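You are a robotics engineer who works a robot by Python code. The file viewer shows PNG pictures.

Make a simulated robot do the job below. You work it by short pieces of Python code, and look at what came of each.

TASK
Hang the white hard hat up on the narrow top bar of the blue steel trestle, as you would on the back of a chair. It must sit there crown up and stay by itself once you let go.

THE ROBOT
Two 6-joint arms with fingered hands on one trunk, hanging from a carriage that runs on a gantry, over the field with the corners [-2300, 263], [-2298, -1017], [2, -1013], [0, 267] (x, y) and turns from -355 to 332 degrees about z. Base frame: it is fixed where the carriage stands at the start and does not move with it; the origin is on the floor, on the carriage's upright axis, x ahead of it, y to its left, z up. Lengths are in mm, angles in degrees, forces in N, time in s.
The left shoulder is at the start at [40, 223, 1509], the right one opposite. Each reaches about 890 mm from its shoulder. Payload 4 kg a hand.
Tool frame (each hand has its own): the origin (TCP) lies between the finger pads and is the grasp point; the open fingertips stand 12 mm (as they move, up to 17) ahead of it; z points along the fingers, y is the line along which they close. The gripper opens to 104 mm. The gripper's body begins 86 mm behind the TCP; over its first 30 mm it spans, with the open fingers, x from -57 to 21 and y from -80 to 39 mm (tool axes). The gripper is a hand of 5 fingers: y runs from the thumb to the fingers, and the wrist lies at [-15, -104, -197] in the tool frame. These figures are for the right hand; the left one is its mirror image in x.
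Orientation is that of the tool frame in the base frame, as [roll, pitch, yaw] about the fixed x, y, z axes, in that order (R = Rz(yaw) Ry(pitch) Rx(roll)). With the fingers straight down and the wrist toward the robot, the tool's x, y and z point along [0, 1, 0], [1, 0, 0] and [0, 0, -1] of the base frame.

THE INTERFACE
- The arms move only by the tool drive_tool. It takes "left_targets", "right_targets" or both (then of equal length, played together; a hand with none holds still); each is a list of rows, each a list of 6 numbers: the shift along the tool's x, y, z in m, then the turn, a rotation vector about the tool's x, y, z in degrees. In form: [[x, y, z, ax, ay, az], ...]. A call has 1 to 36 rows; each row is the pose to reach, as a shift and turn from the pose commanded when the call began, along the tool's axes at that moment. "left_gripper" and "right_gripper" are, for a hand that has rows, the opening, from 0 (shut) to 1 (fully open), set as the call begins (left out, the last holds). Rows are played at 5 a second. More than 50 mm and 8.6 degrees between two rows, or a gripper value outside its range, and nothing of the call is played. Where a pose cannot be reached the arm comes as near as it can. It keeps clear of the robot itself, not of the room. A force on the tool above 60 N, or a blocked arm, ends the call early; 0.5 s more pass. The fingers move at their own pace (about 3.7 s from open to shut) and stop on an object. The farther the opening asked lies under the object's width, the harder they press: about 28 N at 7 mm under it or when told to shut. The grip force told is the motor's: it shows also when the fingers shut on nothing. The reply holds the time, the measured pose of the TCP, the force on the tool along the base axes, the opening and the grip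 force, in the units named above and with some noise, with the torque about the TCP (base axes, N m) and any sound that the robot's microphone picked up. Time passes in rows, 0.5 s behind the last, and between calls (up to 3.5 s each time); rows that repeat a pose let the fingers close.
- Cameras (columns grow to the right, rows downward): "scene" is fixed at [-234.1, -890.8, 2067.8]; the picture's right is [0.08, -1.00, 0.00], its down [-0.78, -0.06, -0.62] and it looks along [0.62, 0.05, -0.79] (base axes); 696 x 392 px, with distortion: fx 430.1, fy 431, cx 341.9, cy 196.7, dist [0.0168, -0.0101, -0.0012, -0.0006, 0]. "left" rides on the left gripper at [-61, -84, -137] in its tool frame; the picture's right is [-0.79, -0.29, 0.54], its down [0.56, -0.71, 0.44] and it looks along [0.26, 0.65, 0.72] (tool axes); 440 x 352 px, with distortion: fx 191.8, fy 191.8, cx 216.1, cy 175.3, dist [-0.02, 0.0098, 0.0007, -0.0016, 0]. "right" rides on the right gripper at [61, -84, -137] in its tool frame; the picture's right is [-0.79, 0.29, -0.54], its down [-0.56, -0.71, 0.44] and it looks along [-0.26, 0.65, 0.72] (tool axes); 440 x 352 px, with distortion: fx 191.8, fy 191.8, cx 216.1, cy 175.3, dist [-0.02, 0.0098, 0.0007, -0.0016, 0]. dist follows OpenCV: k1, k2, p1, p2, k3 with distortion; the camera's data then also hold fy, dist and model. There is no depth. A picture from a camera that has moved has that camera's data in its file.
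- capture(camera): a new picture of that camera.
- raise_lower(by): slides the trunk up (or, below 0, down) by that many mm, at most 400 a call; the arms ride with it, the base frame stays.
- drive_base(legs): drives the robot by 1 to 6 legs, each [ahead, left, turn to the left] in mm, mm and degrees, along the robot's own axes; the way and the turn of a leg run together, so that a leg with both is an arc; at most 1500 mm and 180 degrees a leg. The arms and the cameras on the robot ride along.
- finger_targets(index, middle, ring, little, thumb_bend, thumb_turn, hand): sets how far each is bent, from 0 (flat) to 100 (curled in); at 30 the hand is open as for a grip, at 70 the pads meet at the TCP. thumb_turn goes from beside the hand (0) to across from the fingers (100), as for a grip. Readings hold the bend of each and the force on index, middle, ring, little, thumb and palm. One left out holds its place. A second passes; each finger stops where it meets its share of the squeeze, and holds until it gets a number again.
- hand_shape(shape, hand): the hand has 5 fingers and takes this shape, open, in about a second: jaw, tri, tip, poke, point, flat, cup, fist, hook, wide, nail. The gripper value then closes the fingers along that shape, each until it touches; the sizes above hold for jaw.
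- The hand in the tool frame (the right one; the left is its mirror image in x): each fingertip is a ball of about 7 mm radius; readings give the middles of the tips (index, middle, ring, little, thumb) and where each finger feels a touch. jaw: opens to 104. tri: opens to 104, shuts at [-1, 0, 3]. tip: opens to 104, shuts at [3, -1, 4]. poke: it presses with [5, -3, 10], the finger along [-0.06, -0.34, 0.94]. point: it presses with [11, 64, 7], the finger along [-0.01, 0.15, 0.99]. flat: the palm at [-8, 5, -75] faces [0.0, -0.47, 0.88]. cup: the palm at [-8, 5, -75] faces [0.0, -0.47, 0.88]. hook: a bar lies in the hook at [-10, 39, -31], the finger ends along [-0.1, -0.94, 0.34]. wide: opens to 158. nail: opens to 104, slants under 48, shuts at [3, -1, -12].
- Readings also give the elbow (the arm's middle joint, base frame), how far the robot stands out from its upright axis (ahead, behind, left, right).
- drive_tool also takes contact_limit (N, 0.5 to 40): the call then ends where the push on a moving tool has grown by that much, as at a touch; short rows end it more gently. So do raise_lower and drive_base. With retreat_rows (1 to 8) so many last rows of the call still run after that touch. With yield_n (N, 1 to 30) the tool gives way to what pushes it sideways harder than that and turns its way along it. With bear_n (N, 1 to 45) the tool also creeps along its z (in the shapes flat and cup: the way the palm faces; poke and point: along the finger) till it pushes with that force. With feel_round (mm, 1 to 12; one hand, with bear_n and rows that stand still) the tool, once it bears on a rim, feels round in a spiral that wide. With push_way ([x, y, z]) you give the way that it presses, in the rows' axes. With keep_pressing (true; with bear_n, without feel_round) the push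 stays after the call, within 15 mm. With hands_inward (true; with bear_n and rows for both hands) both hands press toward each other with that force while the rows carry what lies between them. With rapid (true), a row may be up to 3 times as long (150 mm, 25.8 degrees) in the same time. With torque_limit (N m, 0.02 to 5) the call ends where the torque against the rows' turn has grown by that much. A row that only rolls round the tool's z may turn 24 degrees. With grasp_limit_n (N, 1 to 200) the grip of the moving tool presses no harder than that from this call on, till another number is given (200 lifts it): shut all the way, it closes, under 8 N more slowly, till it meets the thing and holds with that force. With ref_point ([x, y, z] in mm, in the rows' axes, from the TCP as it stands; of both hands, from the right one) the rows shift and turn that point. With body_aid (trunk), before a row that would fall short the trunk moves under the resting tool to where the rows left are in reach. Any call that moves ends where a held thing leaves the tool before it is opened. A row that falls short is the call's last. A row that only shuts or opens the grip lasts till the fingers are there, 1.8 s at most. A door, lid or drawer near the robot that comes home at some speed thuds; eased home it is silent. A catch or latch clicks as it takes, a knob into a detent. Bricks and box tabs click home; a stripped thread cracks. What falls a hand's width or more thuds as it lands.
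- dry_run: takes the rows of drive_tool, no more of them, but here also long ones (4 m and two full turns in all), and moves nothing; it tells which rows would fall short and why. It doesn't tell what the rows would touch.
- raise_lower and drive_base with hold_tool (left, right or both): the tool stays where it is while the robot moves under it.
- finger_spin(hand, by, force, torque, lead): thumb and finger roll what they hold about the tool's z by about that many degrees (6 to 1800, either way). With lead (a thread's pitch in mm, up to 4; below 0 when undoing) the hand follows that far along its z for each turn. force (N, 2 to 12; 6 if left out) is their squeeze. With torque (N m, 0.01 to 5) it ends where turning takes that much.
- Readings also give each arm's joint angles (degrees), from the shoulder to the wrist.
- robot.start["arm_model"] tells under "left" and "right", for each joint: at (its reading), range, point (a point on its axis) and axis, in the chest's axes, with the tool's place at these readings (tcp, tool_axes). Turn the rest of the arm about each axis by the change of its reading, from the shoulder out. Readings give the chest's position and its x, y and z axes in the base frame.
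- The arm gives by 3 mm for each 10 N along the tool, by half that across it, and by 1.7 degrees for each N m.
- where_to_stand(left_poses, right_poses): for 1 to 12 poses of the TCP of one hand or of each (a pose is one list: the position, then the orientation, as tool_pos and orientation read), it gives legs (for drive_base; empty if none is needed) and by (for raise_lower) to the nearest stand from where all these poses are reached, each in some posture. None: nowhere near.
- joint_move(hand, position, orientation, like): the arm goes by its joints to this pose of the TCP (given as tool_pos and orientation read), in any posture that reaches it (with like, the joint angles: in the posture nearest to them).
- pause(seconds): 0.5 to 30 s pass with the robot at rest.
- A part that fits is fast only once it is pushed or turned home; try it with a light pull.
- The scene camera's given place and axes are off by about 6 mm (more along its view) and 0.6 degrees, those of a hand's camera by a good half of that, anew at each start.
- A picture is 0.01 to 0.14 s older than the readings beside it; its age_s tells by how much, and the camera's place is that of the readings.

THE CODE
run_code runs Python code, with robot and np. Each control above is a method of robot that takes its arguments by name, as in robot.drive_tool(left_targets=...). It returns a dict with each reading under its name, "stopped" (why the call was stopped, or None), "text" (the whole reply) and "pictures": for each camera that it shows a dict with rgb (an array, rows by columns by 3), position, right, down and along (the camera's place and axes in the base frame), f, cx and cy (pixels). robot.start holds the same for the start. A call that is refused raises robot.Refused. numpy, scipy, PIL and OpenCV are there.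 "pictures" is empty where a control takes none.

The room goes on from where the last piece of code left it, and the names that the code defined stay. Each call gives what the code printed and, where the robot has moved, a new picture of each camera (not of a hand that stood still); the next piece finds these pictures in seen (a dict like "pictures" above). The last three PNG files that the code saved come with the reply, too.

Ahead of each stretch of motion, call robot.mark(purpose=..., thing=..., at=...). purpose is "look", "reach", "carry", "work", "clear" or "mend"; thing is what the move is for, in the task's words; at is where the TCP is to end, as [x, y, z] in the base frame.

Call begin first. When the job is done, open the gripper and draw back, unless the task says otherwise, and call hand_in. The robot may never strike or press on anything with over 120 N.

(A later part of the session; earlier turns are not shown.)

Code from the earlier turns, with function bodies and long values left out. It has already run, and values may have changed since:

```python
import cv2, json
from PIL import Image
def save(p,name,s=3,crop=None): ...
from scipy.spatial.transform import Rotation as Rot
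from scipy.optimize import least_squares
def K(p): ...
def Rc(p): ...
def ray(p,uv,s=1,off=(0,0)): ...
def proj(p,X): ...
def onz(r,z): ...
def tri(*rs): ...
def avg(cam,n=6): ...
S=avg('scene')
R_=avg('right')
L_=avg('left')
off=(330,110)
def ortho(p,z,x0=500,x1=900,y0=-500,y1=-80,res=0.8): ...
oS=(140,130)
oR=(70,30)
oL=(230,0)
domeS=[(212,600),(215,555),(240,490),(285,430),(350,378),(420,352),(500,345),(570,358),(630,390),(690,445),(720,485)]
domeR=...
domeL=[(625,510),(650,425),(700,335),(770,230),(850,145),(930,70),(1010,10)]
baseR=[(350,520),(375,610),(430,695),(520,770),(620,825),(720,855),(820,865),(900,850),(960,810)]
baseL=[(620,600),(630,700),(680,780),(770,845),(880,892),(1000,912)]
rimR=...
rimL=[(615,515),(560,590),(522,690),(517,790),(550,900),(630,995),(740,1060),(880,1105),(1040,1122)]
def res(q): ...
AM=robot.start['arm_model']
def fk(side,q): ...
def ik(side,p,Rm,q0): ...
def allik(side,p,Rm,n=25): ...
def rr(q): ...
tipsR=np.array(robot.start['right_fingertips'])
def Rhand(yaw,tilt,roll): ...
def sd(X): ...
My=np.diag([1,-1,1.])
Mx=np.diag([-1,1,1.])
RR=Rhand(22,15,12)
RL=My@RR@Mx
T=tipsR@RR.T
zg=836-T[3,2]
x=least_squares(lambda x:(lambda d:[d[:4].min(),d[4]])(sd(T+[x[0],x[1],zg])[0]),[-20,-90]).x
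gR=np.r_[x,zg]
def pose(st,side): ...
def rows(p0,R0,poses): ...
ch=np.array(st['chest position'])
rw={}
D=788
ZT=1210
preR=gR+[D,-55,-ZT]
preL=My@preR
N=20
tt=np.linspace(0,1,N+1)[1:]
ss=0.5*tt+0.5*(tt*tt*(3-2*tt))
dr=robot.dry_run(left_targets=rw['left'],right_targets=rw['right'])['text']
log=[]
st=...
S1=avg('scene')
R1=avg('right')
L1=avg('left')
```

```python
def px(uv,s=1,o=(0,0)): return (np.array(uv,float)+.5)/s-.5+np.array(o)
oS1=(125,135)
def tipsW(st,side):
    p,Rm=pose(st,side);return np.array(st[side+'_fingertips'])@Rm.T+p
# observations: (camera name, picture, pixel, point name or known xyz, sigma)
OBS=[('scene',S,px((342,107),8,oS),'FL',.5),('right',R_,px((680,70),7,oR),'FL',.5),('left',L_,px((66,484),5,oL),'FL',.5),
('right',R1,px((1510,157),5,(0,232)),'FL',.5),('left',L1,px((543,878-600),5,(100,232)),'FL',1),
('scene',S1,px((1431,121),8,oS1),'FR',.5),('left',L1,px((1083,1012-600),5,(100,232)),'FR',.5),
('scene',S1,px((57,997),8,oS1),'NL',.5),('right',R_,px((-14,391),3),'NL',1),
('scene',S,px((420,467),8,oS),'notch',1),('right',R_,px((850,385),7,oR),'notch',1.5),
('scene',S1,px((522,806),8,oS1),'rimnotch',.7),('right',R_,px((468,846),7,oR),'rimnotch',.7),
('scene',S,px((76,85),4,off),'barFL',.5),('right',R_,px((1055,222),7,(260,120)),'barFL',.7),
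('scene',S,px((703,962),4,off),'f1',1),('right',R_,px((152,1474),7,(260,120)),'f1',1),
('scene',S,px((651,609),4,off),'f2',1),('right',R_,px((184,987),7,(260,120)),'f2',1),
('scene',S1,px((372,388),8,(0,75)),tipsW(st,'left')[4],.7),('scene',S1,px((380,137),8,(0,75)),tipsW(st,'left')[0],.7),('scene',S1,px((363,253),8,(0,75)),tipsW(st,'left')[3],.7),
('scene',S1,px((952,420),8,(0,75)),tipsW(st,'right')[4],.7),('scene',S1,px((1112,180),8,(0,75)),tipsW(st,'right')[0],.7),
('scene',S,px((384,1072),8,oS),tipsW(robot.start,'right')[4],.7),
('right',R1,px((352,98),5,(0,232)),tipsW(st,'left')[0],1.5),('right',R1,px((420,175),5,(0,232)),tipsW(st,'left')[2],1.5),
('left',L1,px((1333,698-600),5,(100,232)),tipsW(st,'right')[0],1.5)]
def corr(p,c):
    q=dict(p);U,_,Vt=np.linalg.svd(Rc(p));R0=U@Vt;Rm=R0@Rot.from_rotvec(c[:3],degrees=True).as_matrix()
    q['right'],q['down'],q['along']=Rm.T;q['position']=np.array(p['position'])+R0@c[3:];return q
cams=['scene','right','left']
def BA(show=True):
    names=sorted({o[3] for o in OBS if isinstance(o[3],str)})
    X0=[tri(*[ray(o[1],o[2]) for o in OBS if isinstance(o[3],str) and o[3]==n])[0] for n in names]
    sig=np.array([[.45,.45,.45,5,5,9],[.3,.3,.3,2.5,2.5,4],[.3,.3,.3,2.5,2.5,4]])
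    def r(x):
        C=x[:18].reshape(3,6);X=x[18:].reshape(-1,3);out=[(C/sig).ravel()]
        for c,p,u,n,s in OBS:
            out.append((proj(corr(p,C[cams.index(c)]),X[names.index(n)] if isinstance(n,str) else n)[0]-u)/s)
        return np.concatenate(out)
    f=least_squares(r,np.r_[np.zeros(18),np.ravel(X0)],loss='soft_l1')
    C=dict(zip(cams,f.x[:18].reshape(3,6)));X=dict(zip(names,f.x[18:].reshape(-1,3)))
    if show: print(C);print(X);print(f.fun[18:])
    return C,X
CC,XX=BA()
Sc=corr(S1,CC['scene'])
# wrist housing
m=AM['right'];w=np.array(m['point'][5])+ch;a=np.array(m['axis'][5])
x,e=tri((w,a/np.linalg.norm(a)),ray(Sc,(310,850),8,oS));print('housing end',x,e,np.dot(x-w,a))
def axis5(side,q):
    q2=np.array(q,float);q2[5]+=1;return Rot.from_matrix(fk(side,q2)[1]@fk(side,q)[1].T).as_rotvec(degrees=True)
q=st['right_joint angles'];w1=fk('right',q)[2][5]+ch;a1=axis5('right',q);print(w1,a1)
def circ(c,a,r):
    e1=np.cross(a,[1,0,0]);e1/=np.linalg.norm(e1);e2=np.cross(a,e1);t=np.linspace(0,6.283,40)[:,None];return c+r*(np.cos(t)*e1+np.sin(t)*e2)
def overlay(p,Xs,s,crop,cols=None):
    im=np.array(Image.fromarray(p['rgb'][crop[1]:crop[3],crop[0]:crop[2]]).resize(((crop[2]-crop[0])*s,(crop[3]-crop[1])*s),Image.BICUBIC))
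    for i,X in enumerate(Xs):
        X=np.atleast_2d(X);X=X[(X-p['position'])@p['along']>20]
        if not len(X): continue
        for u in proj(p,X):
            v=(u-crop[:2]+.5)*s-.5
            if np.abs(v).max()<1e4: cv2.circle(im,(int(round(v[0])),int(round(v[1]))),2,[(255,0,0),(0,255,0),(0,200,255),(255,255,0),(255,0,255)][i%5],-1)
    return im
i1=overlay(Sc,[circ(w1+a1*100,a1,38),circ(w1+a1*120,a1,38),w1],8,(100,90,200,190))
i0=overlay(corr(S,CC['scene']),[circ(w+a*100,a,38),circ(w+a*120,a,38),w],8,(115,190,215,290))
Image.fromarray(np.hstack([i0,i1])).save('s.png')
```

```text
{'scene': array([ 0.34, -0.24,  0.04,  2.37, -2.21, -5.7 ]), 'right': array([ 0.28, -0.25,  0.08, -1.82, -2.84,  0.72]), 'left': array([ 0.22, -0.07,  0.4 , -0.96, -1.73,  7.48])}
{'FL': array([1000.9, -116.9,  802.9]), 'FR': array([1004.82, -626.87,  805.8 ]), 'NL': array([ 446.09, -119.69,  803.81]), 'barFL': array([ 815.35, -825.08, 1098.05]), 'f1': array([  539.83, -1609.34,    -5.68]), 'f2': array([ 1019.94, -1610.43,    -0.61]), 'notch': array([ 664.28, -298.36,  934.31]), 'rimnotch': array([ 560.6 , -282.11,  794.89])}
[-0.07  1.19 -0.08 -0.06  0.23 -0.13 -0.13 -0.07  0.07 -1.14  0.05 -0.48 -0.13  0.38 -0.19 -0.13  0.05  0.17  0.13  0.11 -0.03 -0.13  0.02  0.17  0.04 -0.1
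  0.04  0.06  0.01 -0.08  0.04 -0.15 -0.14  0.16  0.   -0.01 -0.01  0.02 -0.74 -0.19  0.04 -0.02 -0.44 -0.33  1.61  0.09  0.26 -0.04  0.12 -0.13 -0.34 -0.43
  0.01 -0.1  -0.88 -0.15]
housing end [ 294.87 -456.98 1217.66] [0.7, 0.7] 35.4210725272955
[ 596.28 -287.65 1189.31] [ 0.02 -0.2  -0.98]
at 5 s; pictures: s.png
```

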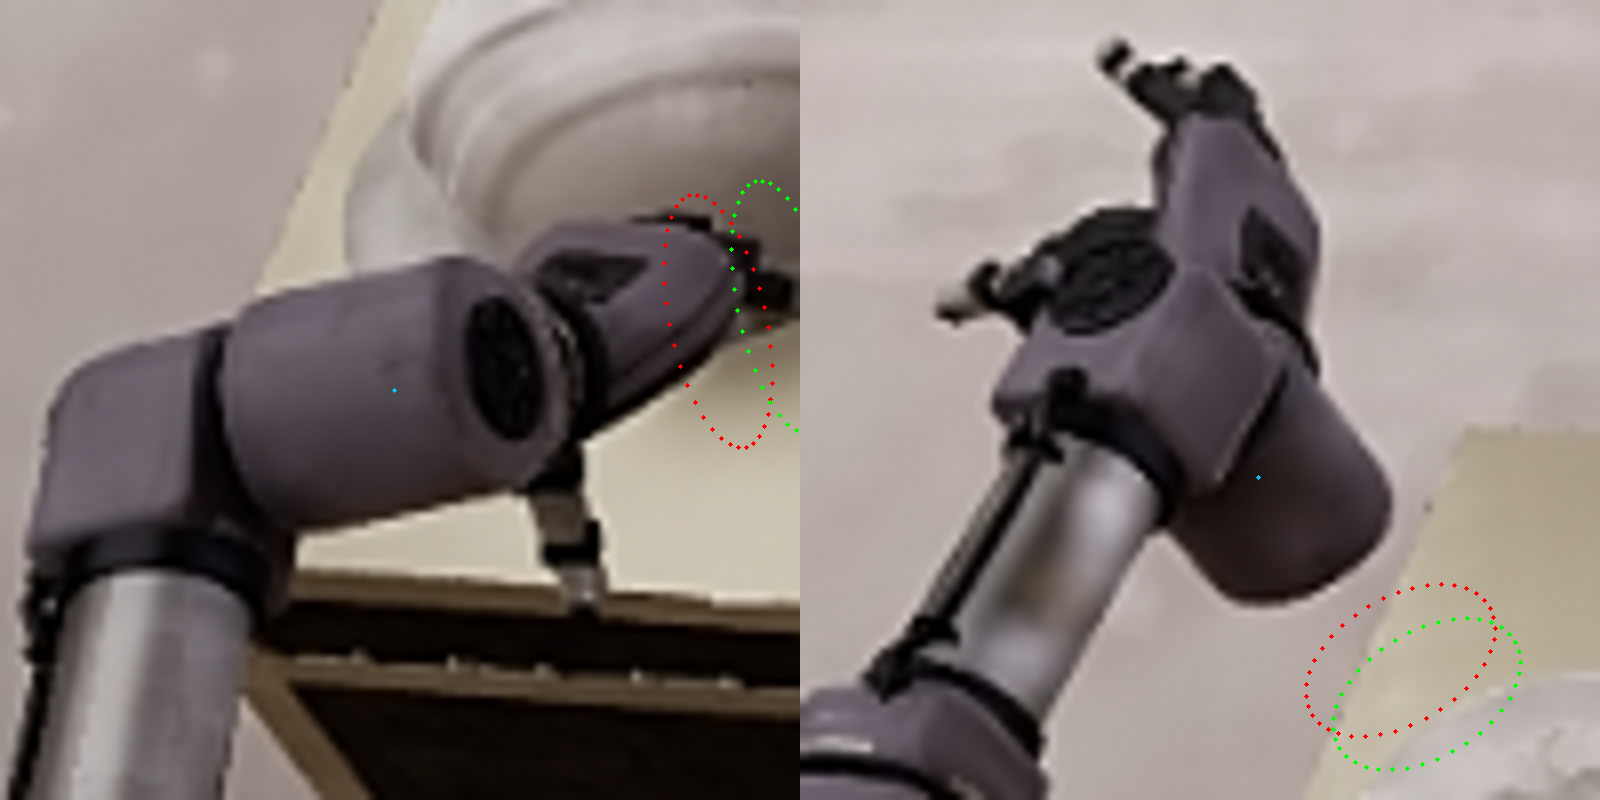

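```python
rimS1=[(325,550),(280,605),(263,660),(280,720),(330,772),(400,805),(480,815),(560,808),(660,788),(750,750),(825,700),(880,620),(899,550),(880,490),(840,440)]
baseS1=[(380,670),(420,718),(480,740),(560,740),(650,722),(730,688),(790,640),(830,580)]
def hatfit():
    Sc=corr(S,CC['scene']);Rcx=corr(R_,CC['right']);Lc=corr(L_,CC['left'])
    for z in (798,804,810):
        rim=np.vstack([onz(ray(Sc,rimS1,8,oS1),z),onz(ray(Rcx,rimR,7,oR),z),onz(ray(Lc,rimL,5,oL),z)])[:,:2]
        def rr(q):
            c,s=np.cos(np.radians(q[4])),np.sin(np.radians(q[4]));d=rim-q[:2]
            u=d@[c,s];v=d@[-s,c];return (np.hypot(u/q[2]/(1+q[5]*v/q[3]),v/q[3])-1)*120
        f=least_squares(rr,[665,-285,108,142,18,0]);print('rim',z,f.x,np.std(f.fun))
    RS=[ray(Sc,domeS,8,oS),ray(Rcx,domeR,7,oR),ray(Lc,domeL,5,oL)]
    def F(X,q):
        Y=np.abs((X-[q[0],q[1],q[7]])@Rot.from_euler('z',q[6],degrees=True).as_matrix()/q[3:6]);n=q[2]
        return (np.hypot(Y[...,0],Y[...,1])**n+Y[...,2]**n)**(1/n)
    def res(q):
        out=[]
        for o,d in RS:
            t0=np.linalg.norm(o-[670,-300,860]);t=np.linspace(t0-160,t0+160,321)
            out+=list((F(o+d[:,None,:]*t[None,:,None],q).min(1)-1)*100)
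        for r in (ray(Rcx,baseR,7,oR),ray(Lc,baseL,5,oL),ray(Sc,baseS1,8,oS1)): out+=list((F(onz(r,q[7]),q)-1)*100)
        return out
    f=least_squares(res,np.array([670,-300,2,90,110,120,20,820.]));print('dome',f.x,f.fun);return f.x
HQ=hatfit()
```

```text
rim 798 [ 670.92 -279.03  113.71  144.88   22.2    -0.03] 1.5396216572234556
rim 804 [ 667.59 -280.02  114.67  143.99   22.94   -0.04] 1.4810598074039378
rim 810 [ 664.37 -281.15  115.69  143.23   23.59   -0.04] 2.380838930675844
dome [ 675.32 -294.74    2.54   95.62  112.75  119.98   27.77  822.06] [-0.77 -1.23 -2.11 -1.31  1.31  2.    1.85  1.26 -0.27  0.18  2.31 -1.02  2.42  2.17  0.89  0.84  0.62  0.36 -0.1  -0.07 -1.09  0.47  1.77  1.4  -1.37  1.41
  0.5  -0.18 -2.26 -2.06 -2.34 -1.54 -1.38 -1.09 -1.1   1.22  1.86  2.64  1.99  1.84  1.21  0.56  0.46  0.84  1.07  0.6   1.3   0.5  -4.54 -0.92  0.03 -1.78
 -1.87 -1.18 -2.81 -5.07]
at 5 s; pictures: none, as the robot has not moved
```

```python
def basepose(st):
    a=np.array(st['chest axes'])[0];return np.array(st['chest position'][:2]),np.degrees(np.arctan2(a[1],a[0]))
def leg(st,xy,h):
    p,h0=basepose(st);th=np.radians(h-h0);c,s=np.cos(np.radians(h0)),np.sin(np.radians(h0))
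    d=np.array([[c,s],[-s,c]])@(np.array(xy)-p)
    V=np.eye(2) if abs(th)<1e-6 else np.array([[np.sin(th),np.cos(th)-1],[1-np.cos(th),np.sin(th)]])/th
    v=np.linalg.solve(V,d);return [float(v[0]),float(v[1]),float(h-h0)]
HC=np.array([675.,-295,0]);HH=23.
RH=Rot.from_euler('z',HH,degrees=True).as_matrix()
b=HC-RH@[D,0,0];lg=leg(st,b[:2],HH);print(b,lg)
robot.mark(purpose='reach',thing='white hard hat',at=list(map(float,HC+RH@(gR+[0,-55,0]))))
st=robot.drive_base(legs=[lg]);print(st['text']);log.append(st)
print(basepose(st))
for s in('left','right'): print(s,RH.T@(pose(st,s)[0]-HC))
```

```text
[ -50.36 -602.9     0.  ] [-169.859406746862, -584.6340804053331, 23.0]
clock: 8.4
left_tool_pos: [594.2, -166.3, 1171.5]
left_orientation: [141.8, 70.9, 95.5]
left_force: [0.4, -0.1, -0.6]
left_ft_torque: [-0.02, 0.02, 0.0]
left_finger_gap: 103.9
left_finger_force: 0.0
left_shape: jaw
left_bend: [30.0, 30.0, 30.0, 30.0, 30.0, 98.0]
left_finger forces: [0.0, 0.0, 0.0, 0.0, 0.0, 0.0]
left_fingertips: [[-11.1, 58.2, 3.6], [9.8, 59.4, 3.9], [31.1, 58.8, 0.7], [55.0, 55.4, -17.6], [0.1, -59.7, 2.2]]
left_joint angles: [39.9, 5.1, 0.0, 52.6, 81.9, -35.4, -7.1]
left_elbow: [108.2, -247.1, 1263.5]
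right_tool_pos: [702.9, -420.4, 1171.5]
right_orientation: [142.9, -71.0, 130.2]
right_force: [-0.3, -0.6, 0.0]
right_ft_torque: [-0.01, -0.02, 0.01]
right_finger_gap: 103.7
right_finger_force: 0.0
right_shape: jaw
right_bend: [30.0, 30.0, 30.0, 30.0, 30.0, 98.0]
right_finger forces: [0.0, 0.0, 0.1, 0.1, 0.0, 0.1]
right_fingertips: [[10.5, 58.3, 3.3], [-10.6, 58.7, 3.6], [-30.8, 59.3, 0.0], [-54.8, 54.7, -18.3], [-0.5, -58.3, 2.1]]
right_joint angles: [40.7, 5.3, 0.0, 51.1, 82.4, -36.0, -7.7]
right_elbow: [309.8, -715.3, 1268.9]
trunk travel left (down, up): [-682.0, 118.0]
robot x, y, heading: [-50.7, -592.9, 23.1]
stands out: [832.0, 94.0, 341.0, 343.0]
chest position: [-52.8, -592.2, 1508.6]
chest axes: [[0.9197, 0.3927, -0.0001], [-0.3927, 0.9197, -0.0001], [0.0, 0.0001, 1.0]]
(array([ -52.8, -592.2]), np.float64(23.12185514053716))
left [ -24.09  150.04 1171.5 ]
right [ -23.32 -126.33 1171.5 ]
at 8 s; pictures: scene, right, left
```

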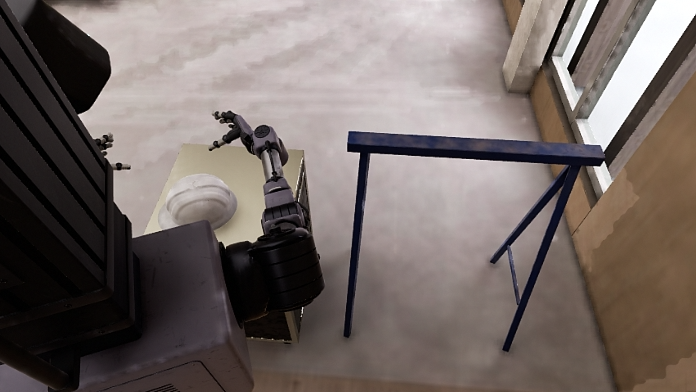

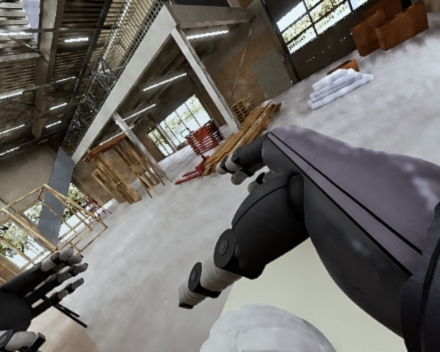

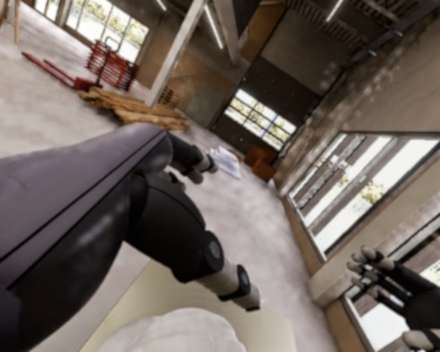

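```python
S2=avg('scene');R2=avg('right');L2=avg('left');st2=st
Sc=corr(S2,CC['scene'])
Image.fromarray(np.hstack([overlay(Sc,[tipsW(st,'left')],12,(85,115,145,185)),overlay(Sc,[tipsW(st,'right')],12,(200,100,260,170))])).save('s.png')
def box(x0,x1,y0,y1,z0,z1,n=25):
    P=[];t=np.linspace(0,1,n)
    for x in(x0,x1):
        for z in(z0,z1): P+= [[x,y0+(y1-y0)*k,z] for k in np.linspace(0,1,n*3)]
    for y in(y0,y1):
        for z in(z0,z1): P+= [[x0+(x1-x0)*k,y,z] for k in t[::3]]
        for x in(x0,x1): P+= [[x,y,z0+(z1-z0)*k] for k in t[::3]]
    return np.array(P)
Image.fromarray(overlay(corr(R_,CC['right']),[box(762,815,-825,-1615,1058,1098)],20,(385,135,440,185))).save('r.png')
# subpixel bar edges in the scene picture
g=(S['rgb'].astype(float)+S1['rgb']+S2['rgb']).mean(2)/3
top=[];bot=[]
for c in range(374,500,3):
    col=g[120:175,c];m=np.where(col<100)[0];a,b=m[0],m[-1]
    bg=col[a-5:a-3].mean();fg=col[a+3:a+5].mean();top.append((c,120+a-3.5+((col[a-3:a+3]-fg)/(bg-fg)).sum()))
    bg=col[b+4:b+6].mean();fg=col[b-4:b-2].mean();bot.append((c,120+b+3.5-((col[b-2:b+4]-fg)/(bg-fg)).sum()))
top=np.array(top);bot=np.array(bot)
print(onz(ray(Sc,top),1098)[::6]);print(onz(ray(Sc,bot),1058)[::6]);print(g[128:160,400],g[128:160,360])
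save(np.vstack([R2['rgb'][232:352,100:400],L2['rgb'][232:352,40:340]]),'l.png',5)
```

```text
[[  816.24  -908.61  1098.  ]
 [  815.47  -967.62  1098.  ]
 [  816.95 -1026.35  1098.  ]
 [  816.08 -1084.76  1098.  ]
 [  815.73 -1142.88  1098.  ]
 [  814.36 -1200.58  1098.  ]
 [  816.76 -1258.35  1098.  ]]
[[  760.68  -912.83  1058.  ]
 [  760.81  -971.71  1058.  ]
 [  760.1  -1030.3   1058.  ]
 [  759.39 -1088.57  1058.  ]
 [  759.87 -1146.58  1058.  ]
 [  759.56 -1204.25  1058.  ]
 [  759.01 -1261.57  1058.  ]]
[200.33 200.67 200.67 201.89 206.33 203.56  86.56  68.11  71.56  68.89  62.78  57.56  57.44  60.56  62.56  63.56  66.56  64.11  53.44  18.44  14.44  16.11
  16.44  15.78  15.78  10.    14.11 225.44 196.67 192.   191.   191.22] [193.22 193.33 201.22 161.    45.44  53.78  61.33  64.44  65.44  63.56  62.78  64.56  66.33  66.    68.11  60.67  34.44  13.56  14.    14.33  13.78  13.44
  13.33   8.67  17.67  32.    19.78  10.89  11.33  12.78  11.33   7.78]
at 8 s; pictures: s.png, r.png, l.png
```

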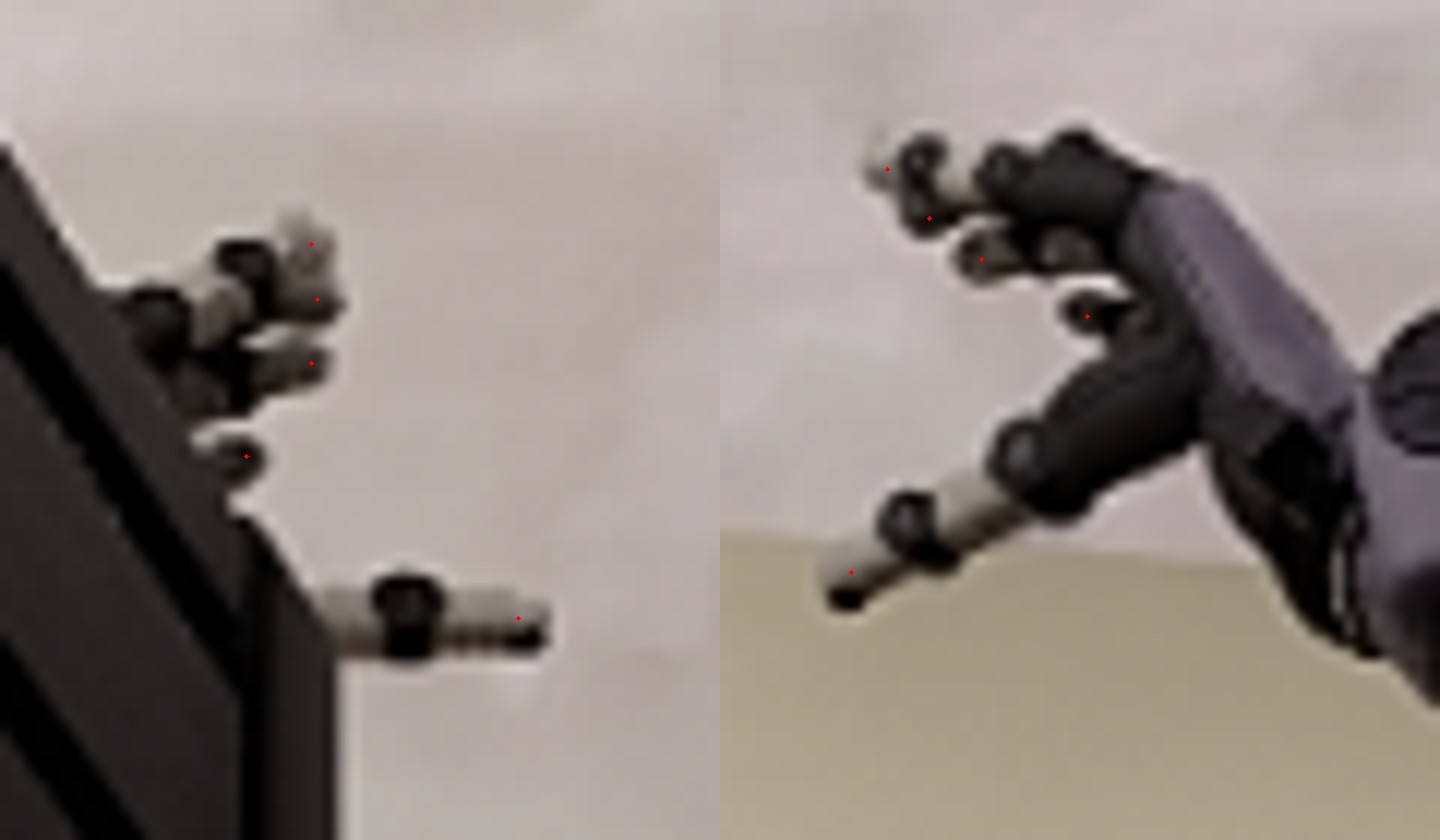

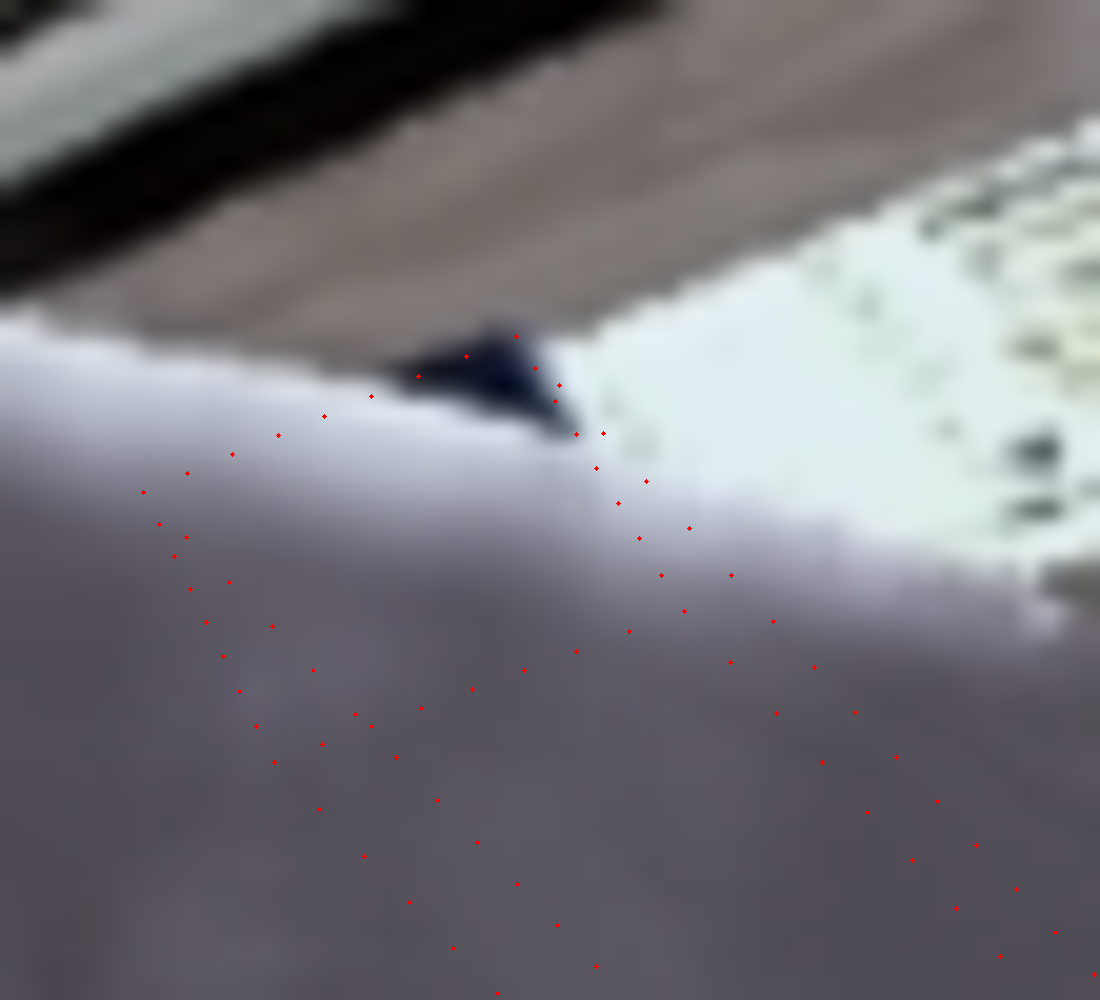

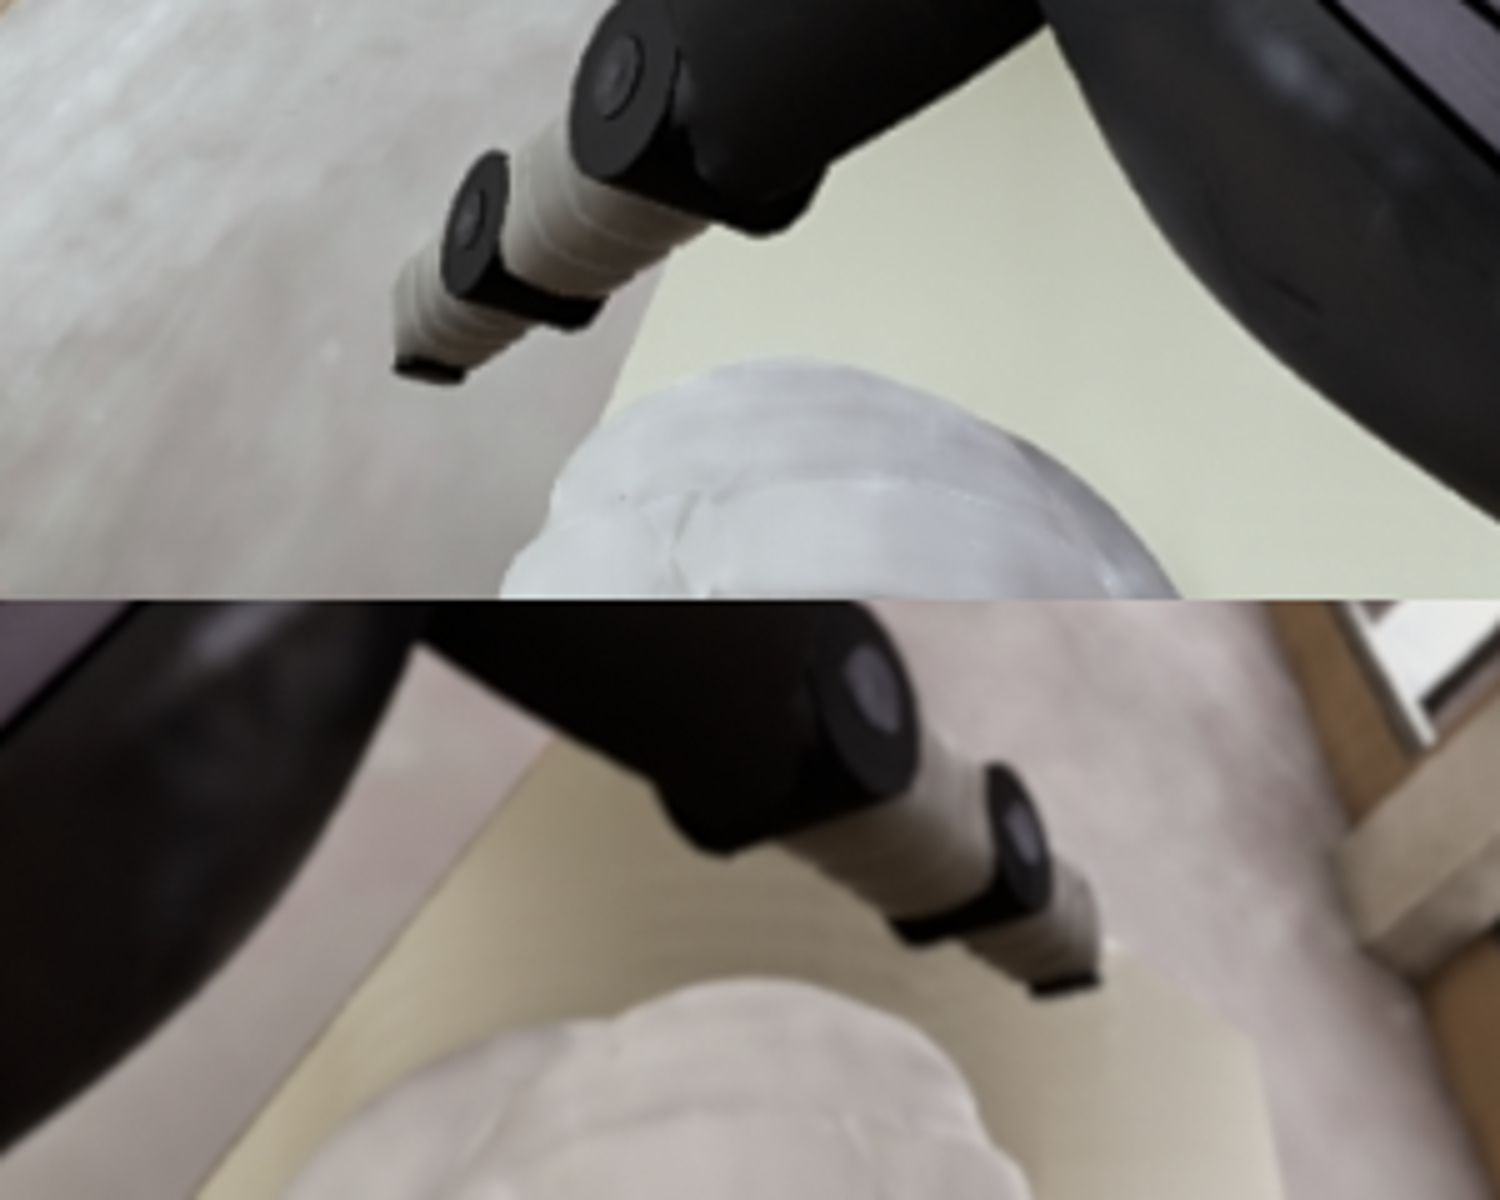

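```python
robot.mark(purpose='reach',thing='white hard hat',at=[703.,-420.,871.])
st=robot.raise_lower(by=-301);log.append(st)
def brief(st):
    print('stopped',st['stopped'],'t',st['clock'],'chest',st['chest position'],round(basepose(st)[1],2))
    for s in('left','right'): print(s,st[s+'_tool_pos'],'hat frame',RH.T@(pose(st,s)[0]-HC),'F',st[s+'_force'],'T',st[s+'_ft_torque'],'ff',st[s+'_finger forces'],st[s+'_bend'])
brief(st)
S3=avg('scene');R3=avg('right');L3=avg('left');st3=st
def dome(q,hs=(0,30,55,80,100)):
    t=np.linspace(0,2*np.pi,73);out=[]
    for h in hs:
        k=(1-(h/q[5])**q[2])**(1/q[2])
        out.append(np.c_[q[3]*k*np.cos(t),q[4]*k*np.sin(t),np.full(73,h)]@Rot.from_euler('z',q[6],degrees=True).as_matrix().T+[q[0],q[1],q[7]])
    return out
t=np.linspace(0,2*np.pi,91);RIM=np.c_[114*np.cos(t)*(1-.035*np.sin(t)),144.5*np.sin(t),0*t]@RH.T+[669,-279.5,801]
Image.fromarray(overlay(corr(R3,CC['right']),[RIM]+dome(HQ,(0,55,100)),3,(0,0,440,352))).save('r.png')
Image.fromarray(overlay(corr(L3,CC['left']),[RIM]+dome(HQ,(0,55,100)),3,(0,0,440,352))).save('l.png')
```

```text
stopped None t 12.7 chest [-52.6, -592.1, 1208.0] 23.13
left [593.2, -166.6, 871.7] hat frame [-25.13 150.15 871.7 ] F [-0.2, 0.4, 0.4] T [0.02, -0.02, -0.01] ff [0.0, 0.0, 0.0, 0.0, 0.0, 0.0] [30.0, 30.0, 30.0, 30.0, 30.0, 98.0]
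right [702.8, -419.4, 871.3] hat frame [ -23.02 -125.37  871.3 ] F [-0.4, -0.1, -0.3] T [-0.01, 0.04, 0.0] ff [0.0, 0.0, 0.0, 0.1, 0.1, 0.0] [30.0, 30.0, 30.0, 30.0, 30.0, 98.0]
at 13 s; pictures: scene, right, left, r.png, l.png
```

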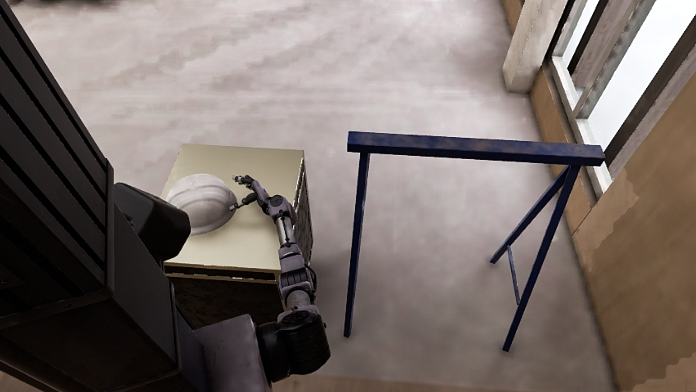

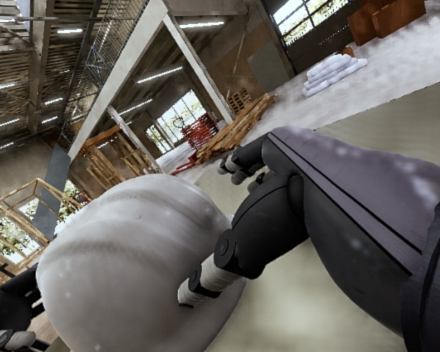

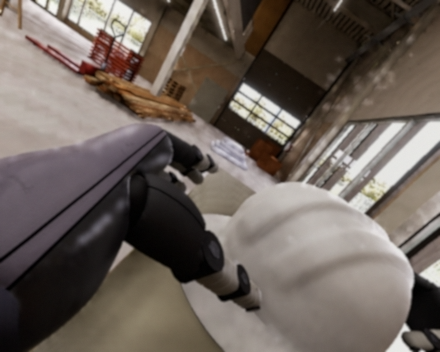

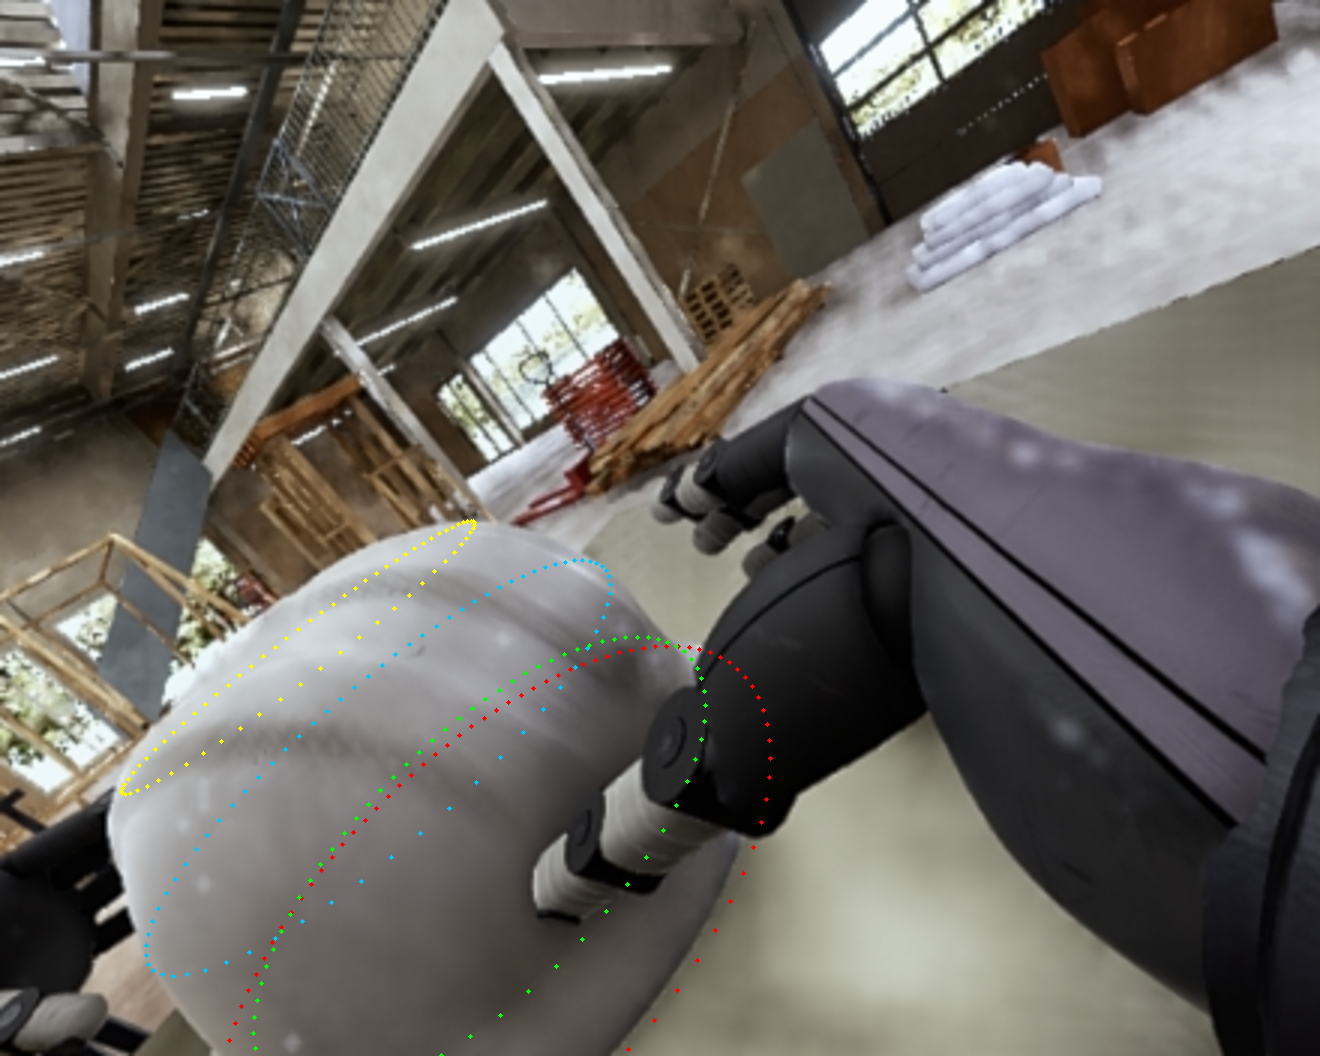

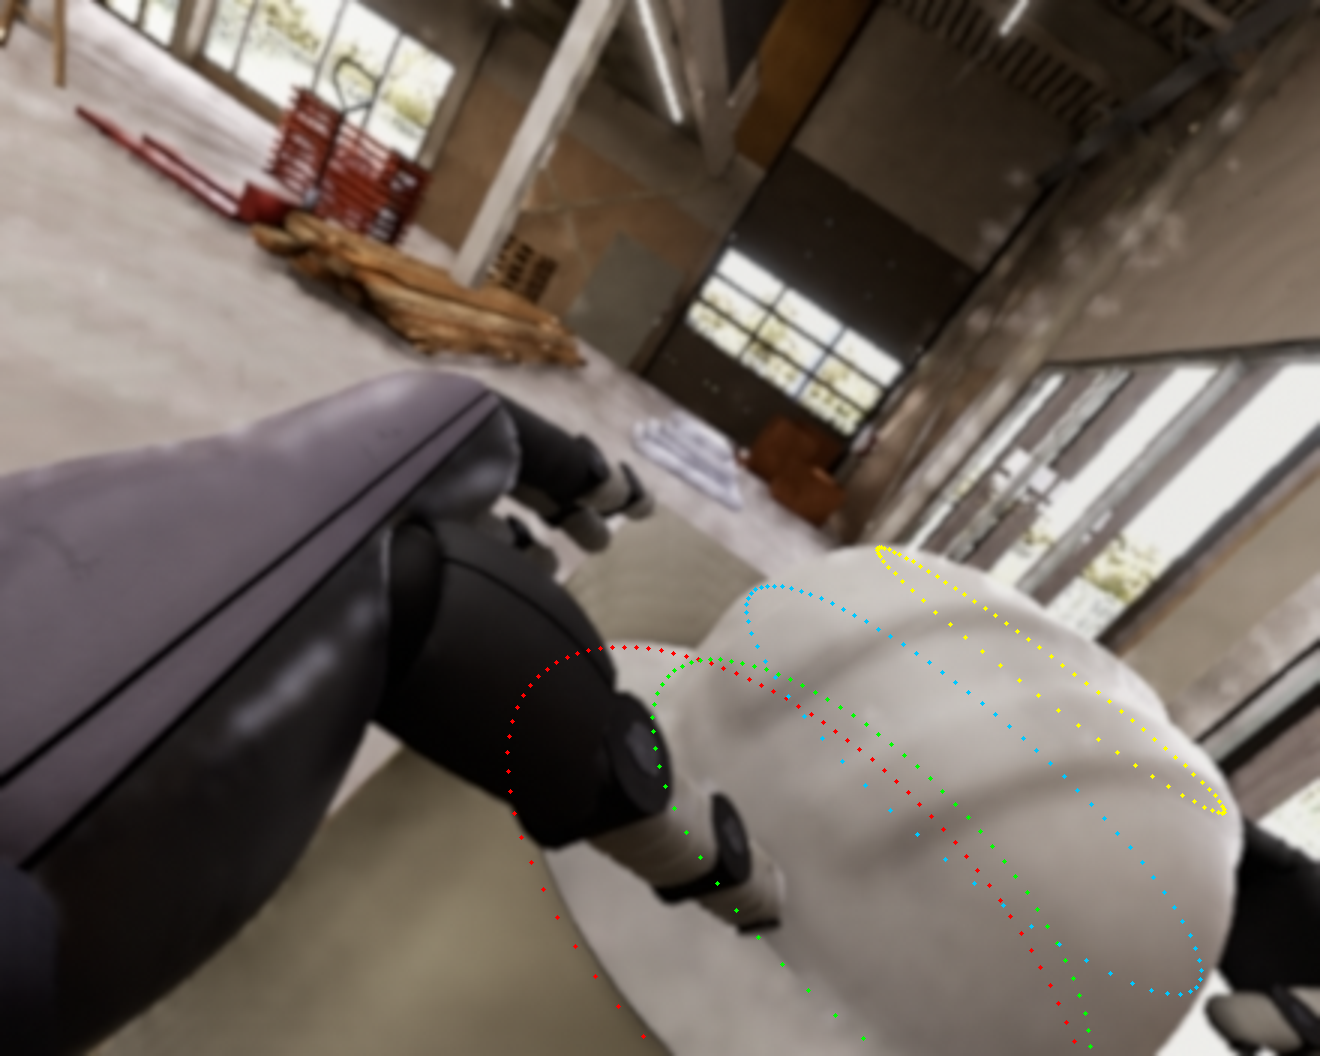

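```python
def sd2(X):
    def F(X):
        Y=np.abs((X-[0,0,822])/[92,110,120]);return (np.hypot(Y[...,0],Y[...,1])**2.5+Y[...,2]**2.5)**(1/2.5)
    g=np.stack([(F(X+e*.5)-F(X-e*.5)) for e in np.eye(3)],-1);gn=np.linalg.norm(g,axis=1)
    return (F(X)-1)/gn-7,g/gn[:,None]
zg=869
x=least_squares(lambda x:(lambda d:[d[:4].min(),d[4]])(sd2(T+[x[0],x[1],zg])[0]),[-20.,-90]).x
g2=np.r_[x,zg];d,n=sd2(T+g2);print(g2);print(np.c_[T+g2,d,n])
def line_rows(st,side,p1,R1=None,n=6):
    p0,R0=pose(st,side);rv=np.zeros(3) if R1 is None else Rot.from_matrix(R0.T@R1).as_rotvec()
    t=np.linspace(0,1,n+1)[1:];s=.4*t+.6*t*t*(3-2*t)
    return rows(p0,R0,[(p0+(p1-p0)*k,R0@Rot.from_rotvec(rv*k).as_matrix()) for k in s])
tR=HC+RH@(g2+[0,-7,0]);tL=HC+RH@My@(g2+[0,-7,0])
robot.mark(purpose='reach',thing='white hard hat',at=list(map(float,HC+RH@g2)))
st=robot.drive_tool(left_targets=line_rows(st,'left',tL),right_targets=line_rows(st,'right',tR));log.append(st);brief(st)
```

```text
[-25.28 -88.39 869.  ]
[[  28.93 -100.6   889.77    0.      0.35   -0.86    0.37]
 [  31.48 -107.05  869.84    0.64    0.38   -0.9     0.21]
 [  32.71 -116.78  851.81    7.12    0.37   -0.92    0.09]
 [  24.17 -139.22  832.95   25.      0.24   -0.97    0.02]
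 [ -78.52  -68.21  856.28    0.     -0.85   -0.52    0.11]]
stopped None t 14.4 chest [-52.6, -592.1, 1207.9] 23.13
left [614.6, -217.2, 868.9] hat frame [-25.2   95.22 868.9 ] F [0.9, -0.2, 0.2] T [0.01, 0.0, 0.01] ff [0.0, 0.0, 0.0, 0.0, 0.0, 0.1] [30.0, 30.0, 30.0, 30.0, 30.0, 98.0]
right [690.5, -392.8, 868.4] hat frame [-23.95 -96.08 868.4 ] F [0.3, -0.2, 0.2] T [0.0, -0.01, -0.01] ff [0.0, 0.0, 0.0, 0.0, 0.0, 0.0] [30.0, 30.0, 30.0, 30.0, 30.0, 98.0]
at 14 s; pictures: scene, right, left
```

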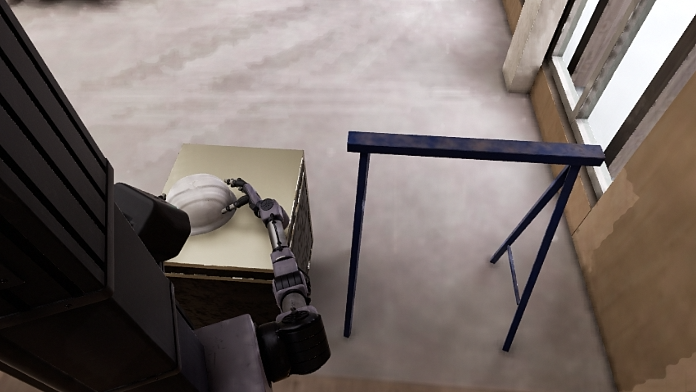

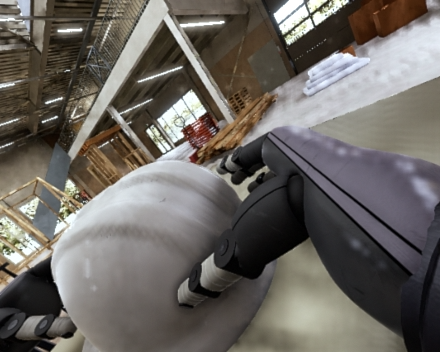

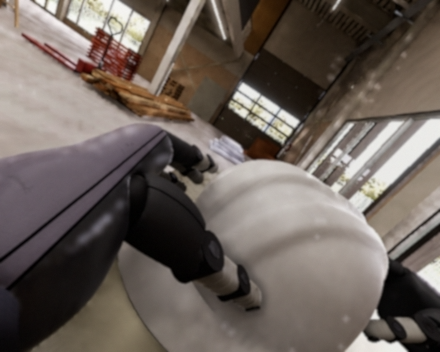

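```python
S4=avg('scene');R4=avg('right');L4=avg('left');st4=st
def refpt(st):
    pr,Rr=pose(st,'right');pl,_=pose(st,'left');return list(map(float,Rr.T@((pl-pr)/2)))
Z=[[0.]*6]*8
robot.mark(purpose='reach',thing='white hard hat',at=list(map(float,HC+RH@g2)))
st=robot.drive_tool(left_targets=Z,right_targets=Z,bear_n=12,hands_inward=True,ref_point=refpt(st));log.append(st);print(st['text']);brief(st)
```

```text
clock: 16.5
left_tool_pos: [620.2, -230.1, 869.3]
left_orientation: [142.5, 70.8, 96.6]
left_force: [-5.3, 10.0, 0.1]
left_mean force: [-2.7, 5.91, 0.52]
left_ft_torque: [-0.13, 0.02, 0.1]
left_finger_gap: 97.3
left_finger_force: 0.0
left_shape: jaw
left_bend: [28.0, 29.0, 30.0, 30.0, 30.0, 98.0]
left_finger forces: [5.4, 2.8, 0.0, 0.0, 5.1, 0.0]
left_fingertips: [[-11.3, 62.1, 1.5], [9.5, 61.3, 2.6], [31.1, 58.8, 0.7], [55.0, 55.4, -17.6], [0.3, -60.6, 0.4]]
left_touch: [[-11.7, 57.2, 3.3], [10.1, 55.5, 5.6], -, -, [0.1, -58.4, 5.2]]
left_joint angles: [39.0, -2.5, 0.0, 54.0, 72.9, -30.8, -3.8]
left_elbow: [121.9, -293.9, 959.9]
right_tool_pos: [685.2, -379.5, 867.7]
right_orientation: [143.6, -70.8, 129.0]
right_force: [5.7, -10.7, 1.0]
right_mean force: [2.61, -6.61, 0.77]
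right_ft_torque: [0.02, 0.07, -0.08]
right_finger_gap: 98.9
right_finger_force: 0.1
right_shape: jaw
right_bend: [28.0, 29.0, 30.0, 30.0, 34.0, 98.0]
right_finger forces: [5.9, 2.8, 0.1, 0.1, 5.3, 0.0]
right_fingertips: [[11.2, 60.8, 1.3], [-10.9, 61.5, 3.5], [-30.8, 59.3, 0.0], [-54.8, 54.7, -18.3], [-0.4, -61.5, 1.3]]
right_touch: [[10.5, 56.6, 5.3], [-9.6, 55.8, 6.9], -, -, [-0.5, -59.2, 6.3]]
right_joint angles: [39.3, 0.3, 0.0, 53.8, 75.5, -32.9, -4.4]
right_elbow: [292.5, -689.9, 960.0]
left joints allow a turn about the tool's z of: [0.0, 0.0]
right joints allow a turn about the tool's z of: [0.0, 0.0]
trunk travel left (down, up): [-381.0, 419.0]
robot x, y, heading: [-50.7, -593.3, 23.1]
stands out: [831.0, 94.0, 281.0, 298.0]
chest position: [-52.4, -592.1, 1207.9]
chest axes: [[0.9196, 0.3929, 0.0001], [-0.3929, 0.9196, -0.0001], [-0.0002, 0.0, 1.0]]
stopped None t 16.5 chest [-52.4, -592.1, 1207.9] 23.13
left [620.2, -230.1, 869.3] hat frame [-25.09  81.15 869.3 ] F [-5.3, 10.0, 0.1] T [-0.13, 0.02, 0.1] ff [5.4, 2.8, 0.0, 0.0, 5.1, 0.0] [28.0, 29.0, 30.0, 30.0, 30.0, 98.0]
right [685.2, -379.5, 867.7] hat frame [-23.63 -81.77 867.7 ] F [5.7, -10.7, 1.0] T [0.02, 0.07, -0.08] ff [5.9, 2.8, 0.1, 0.1, 5.3, 0.0] [28.0, 29.0, 30.0, 30.0, 34.0, 98.0]
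at 17 s; pictures: scene, right, left
```

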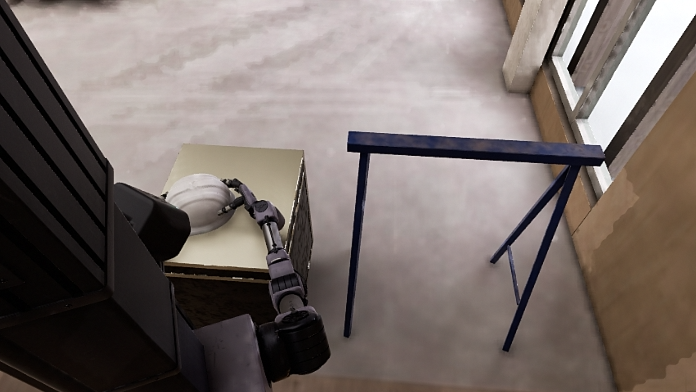

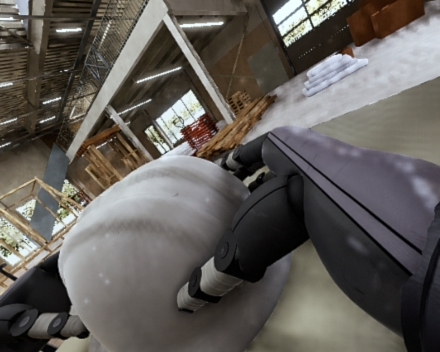

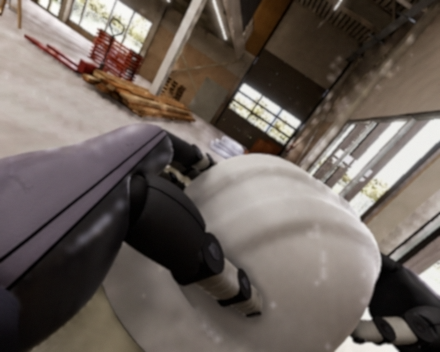

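```python
S5=avg('scene');R5=avg('right');L5=avg('left');st5=st
robot.mark(purpose='carry',thing='white hard hat',at=[685.,-379.5,1215.])
st=robot.raise_lower(by=25);log.append(st);brief(st)
R6=avg('right');L6=avg('left')
for s in('left','right'): print(st[s+'_fingertips'],st.get(s+'_touch'))
def cmp(a,b,c,d,name): save(np.vstack([np.hstack([a['rgb'][130:,20:330],b['rgb'][130:,20:330]]),np.hstack([c['rgb'][130:,90:400],d['rgb'][130:,90:400]])]),name,3)
cmp(R5,R6,L5,L6,'c.png')
```

```text
stopped None t 18.0 chest [-52.4, -592.8, 1232.9] 23.13
left [620.1, -230.8, 891.2] hat frame [-25.45  80.55 891.2 ] F [-3.1, 9.9, -1.7] T [-0.08, 0.09, 0.11] ff [6.6, 3.6, 0.0, 0.0, 5.9, 0.0] [30.0, 30.0, 30.0, 30.0, 33.0, 98.0]
right [683.2, -378.3, 892.8] hat frame [-25.   -79.88 892.8 ] F [3.2, -10.6, -1.2] T [-0.06, 0.0, 0.07] ff [3.5, 3.2, 0.0, 0.1, 6.3, 0.0] [33.0, 31.0, 30.0, 30.0, 30.0, 98.0]
[[-10.9, 58.4, 2.6], [9.4, 58.9, 4.7], [31.1, 58.8, 0.7], [55.0, 55.4, -17.6], [0.3, -60.3, 1.1]] [[-10.6, 54.3, 6.4], [9.9, 55.0, 6.8], None, None, [0.6, -56.1, 5.9]]
[[10.5, 53.9, 3.8], [-10.1, 58.1, 3.7], [-30.8, 59.3, 0.0], [-54.8, 54.7, -18.3], [0.1, -58.0, 1.5]] [[10.6, 51.0, 7.7], [-8.7, 53.8, 7.0], None, None, [-0.1, -54.4, 7.5]]
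at 27 s; pictures: scene, right, left, c.png
```

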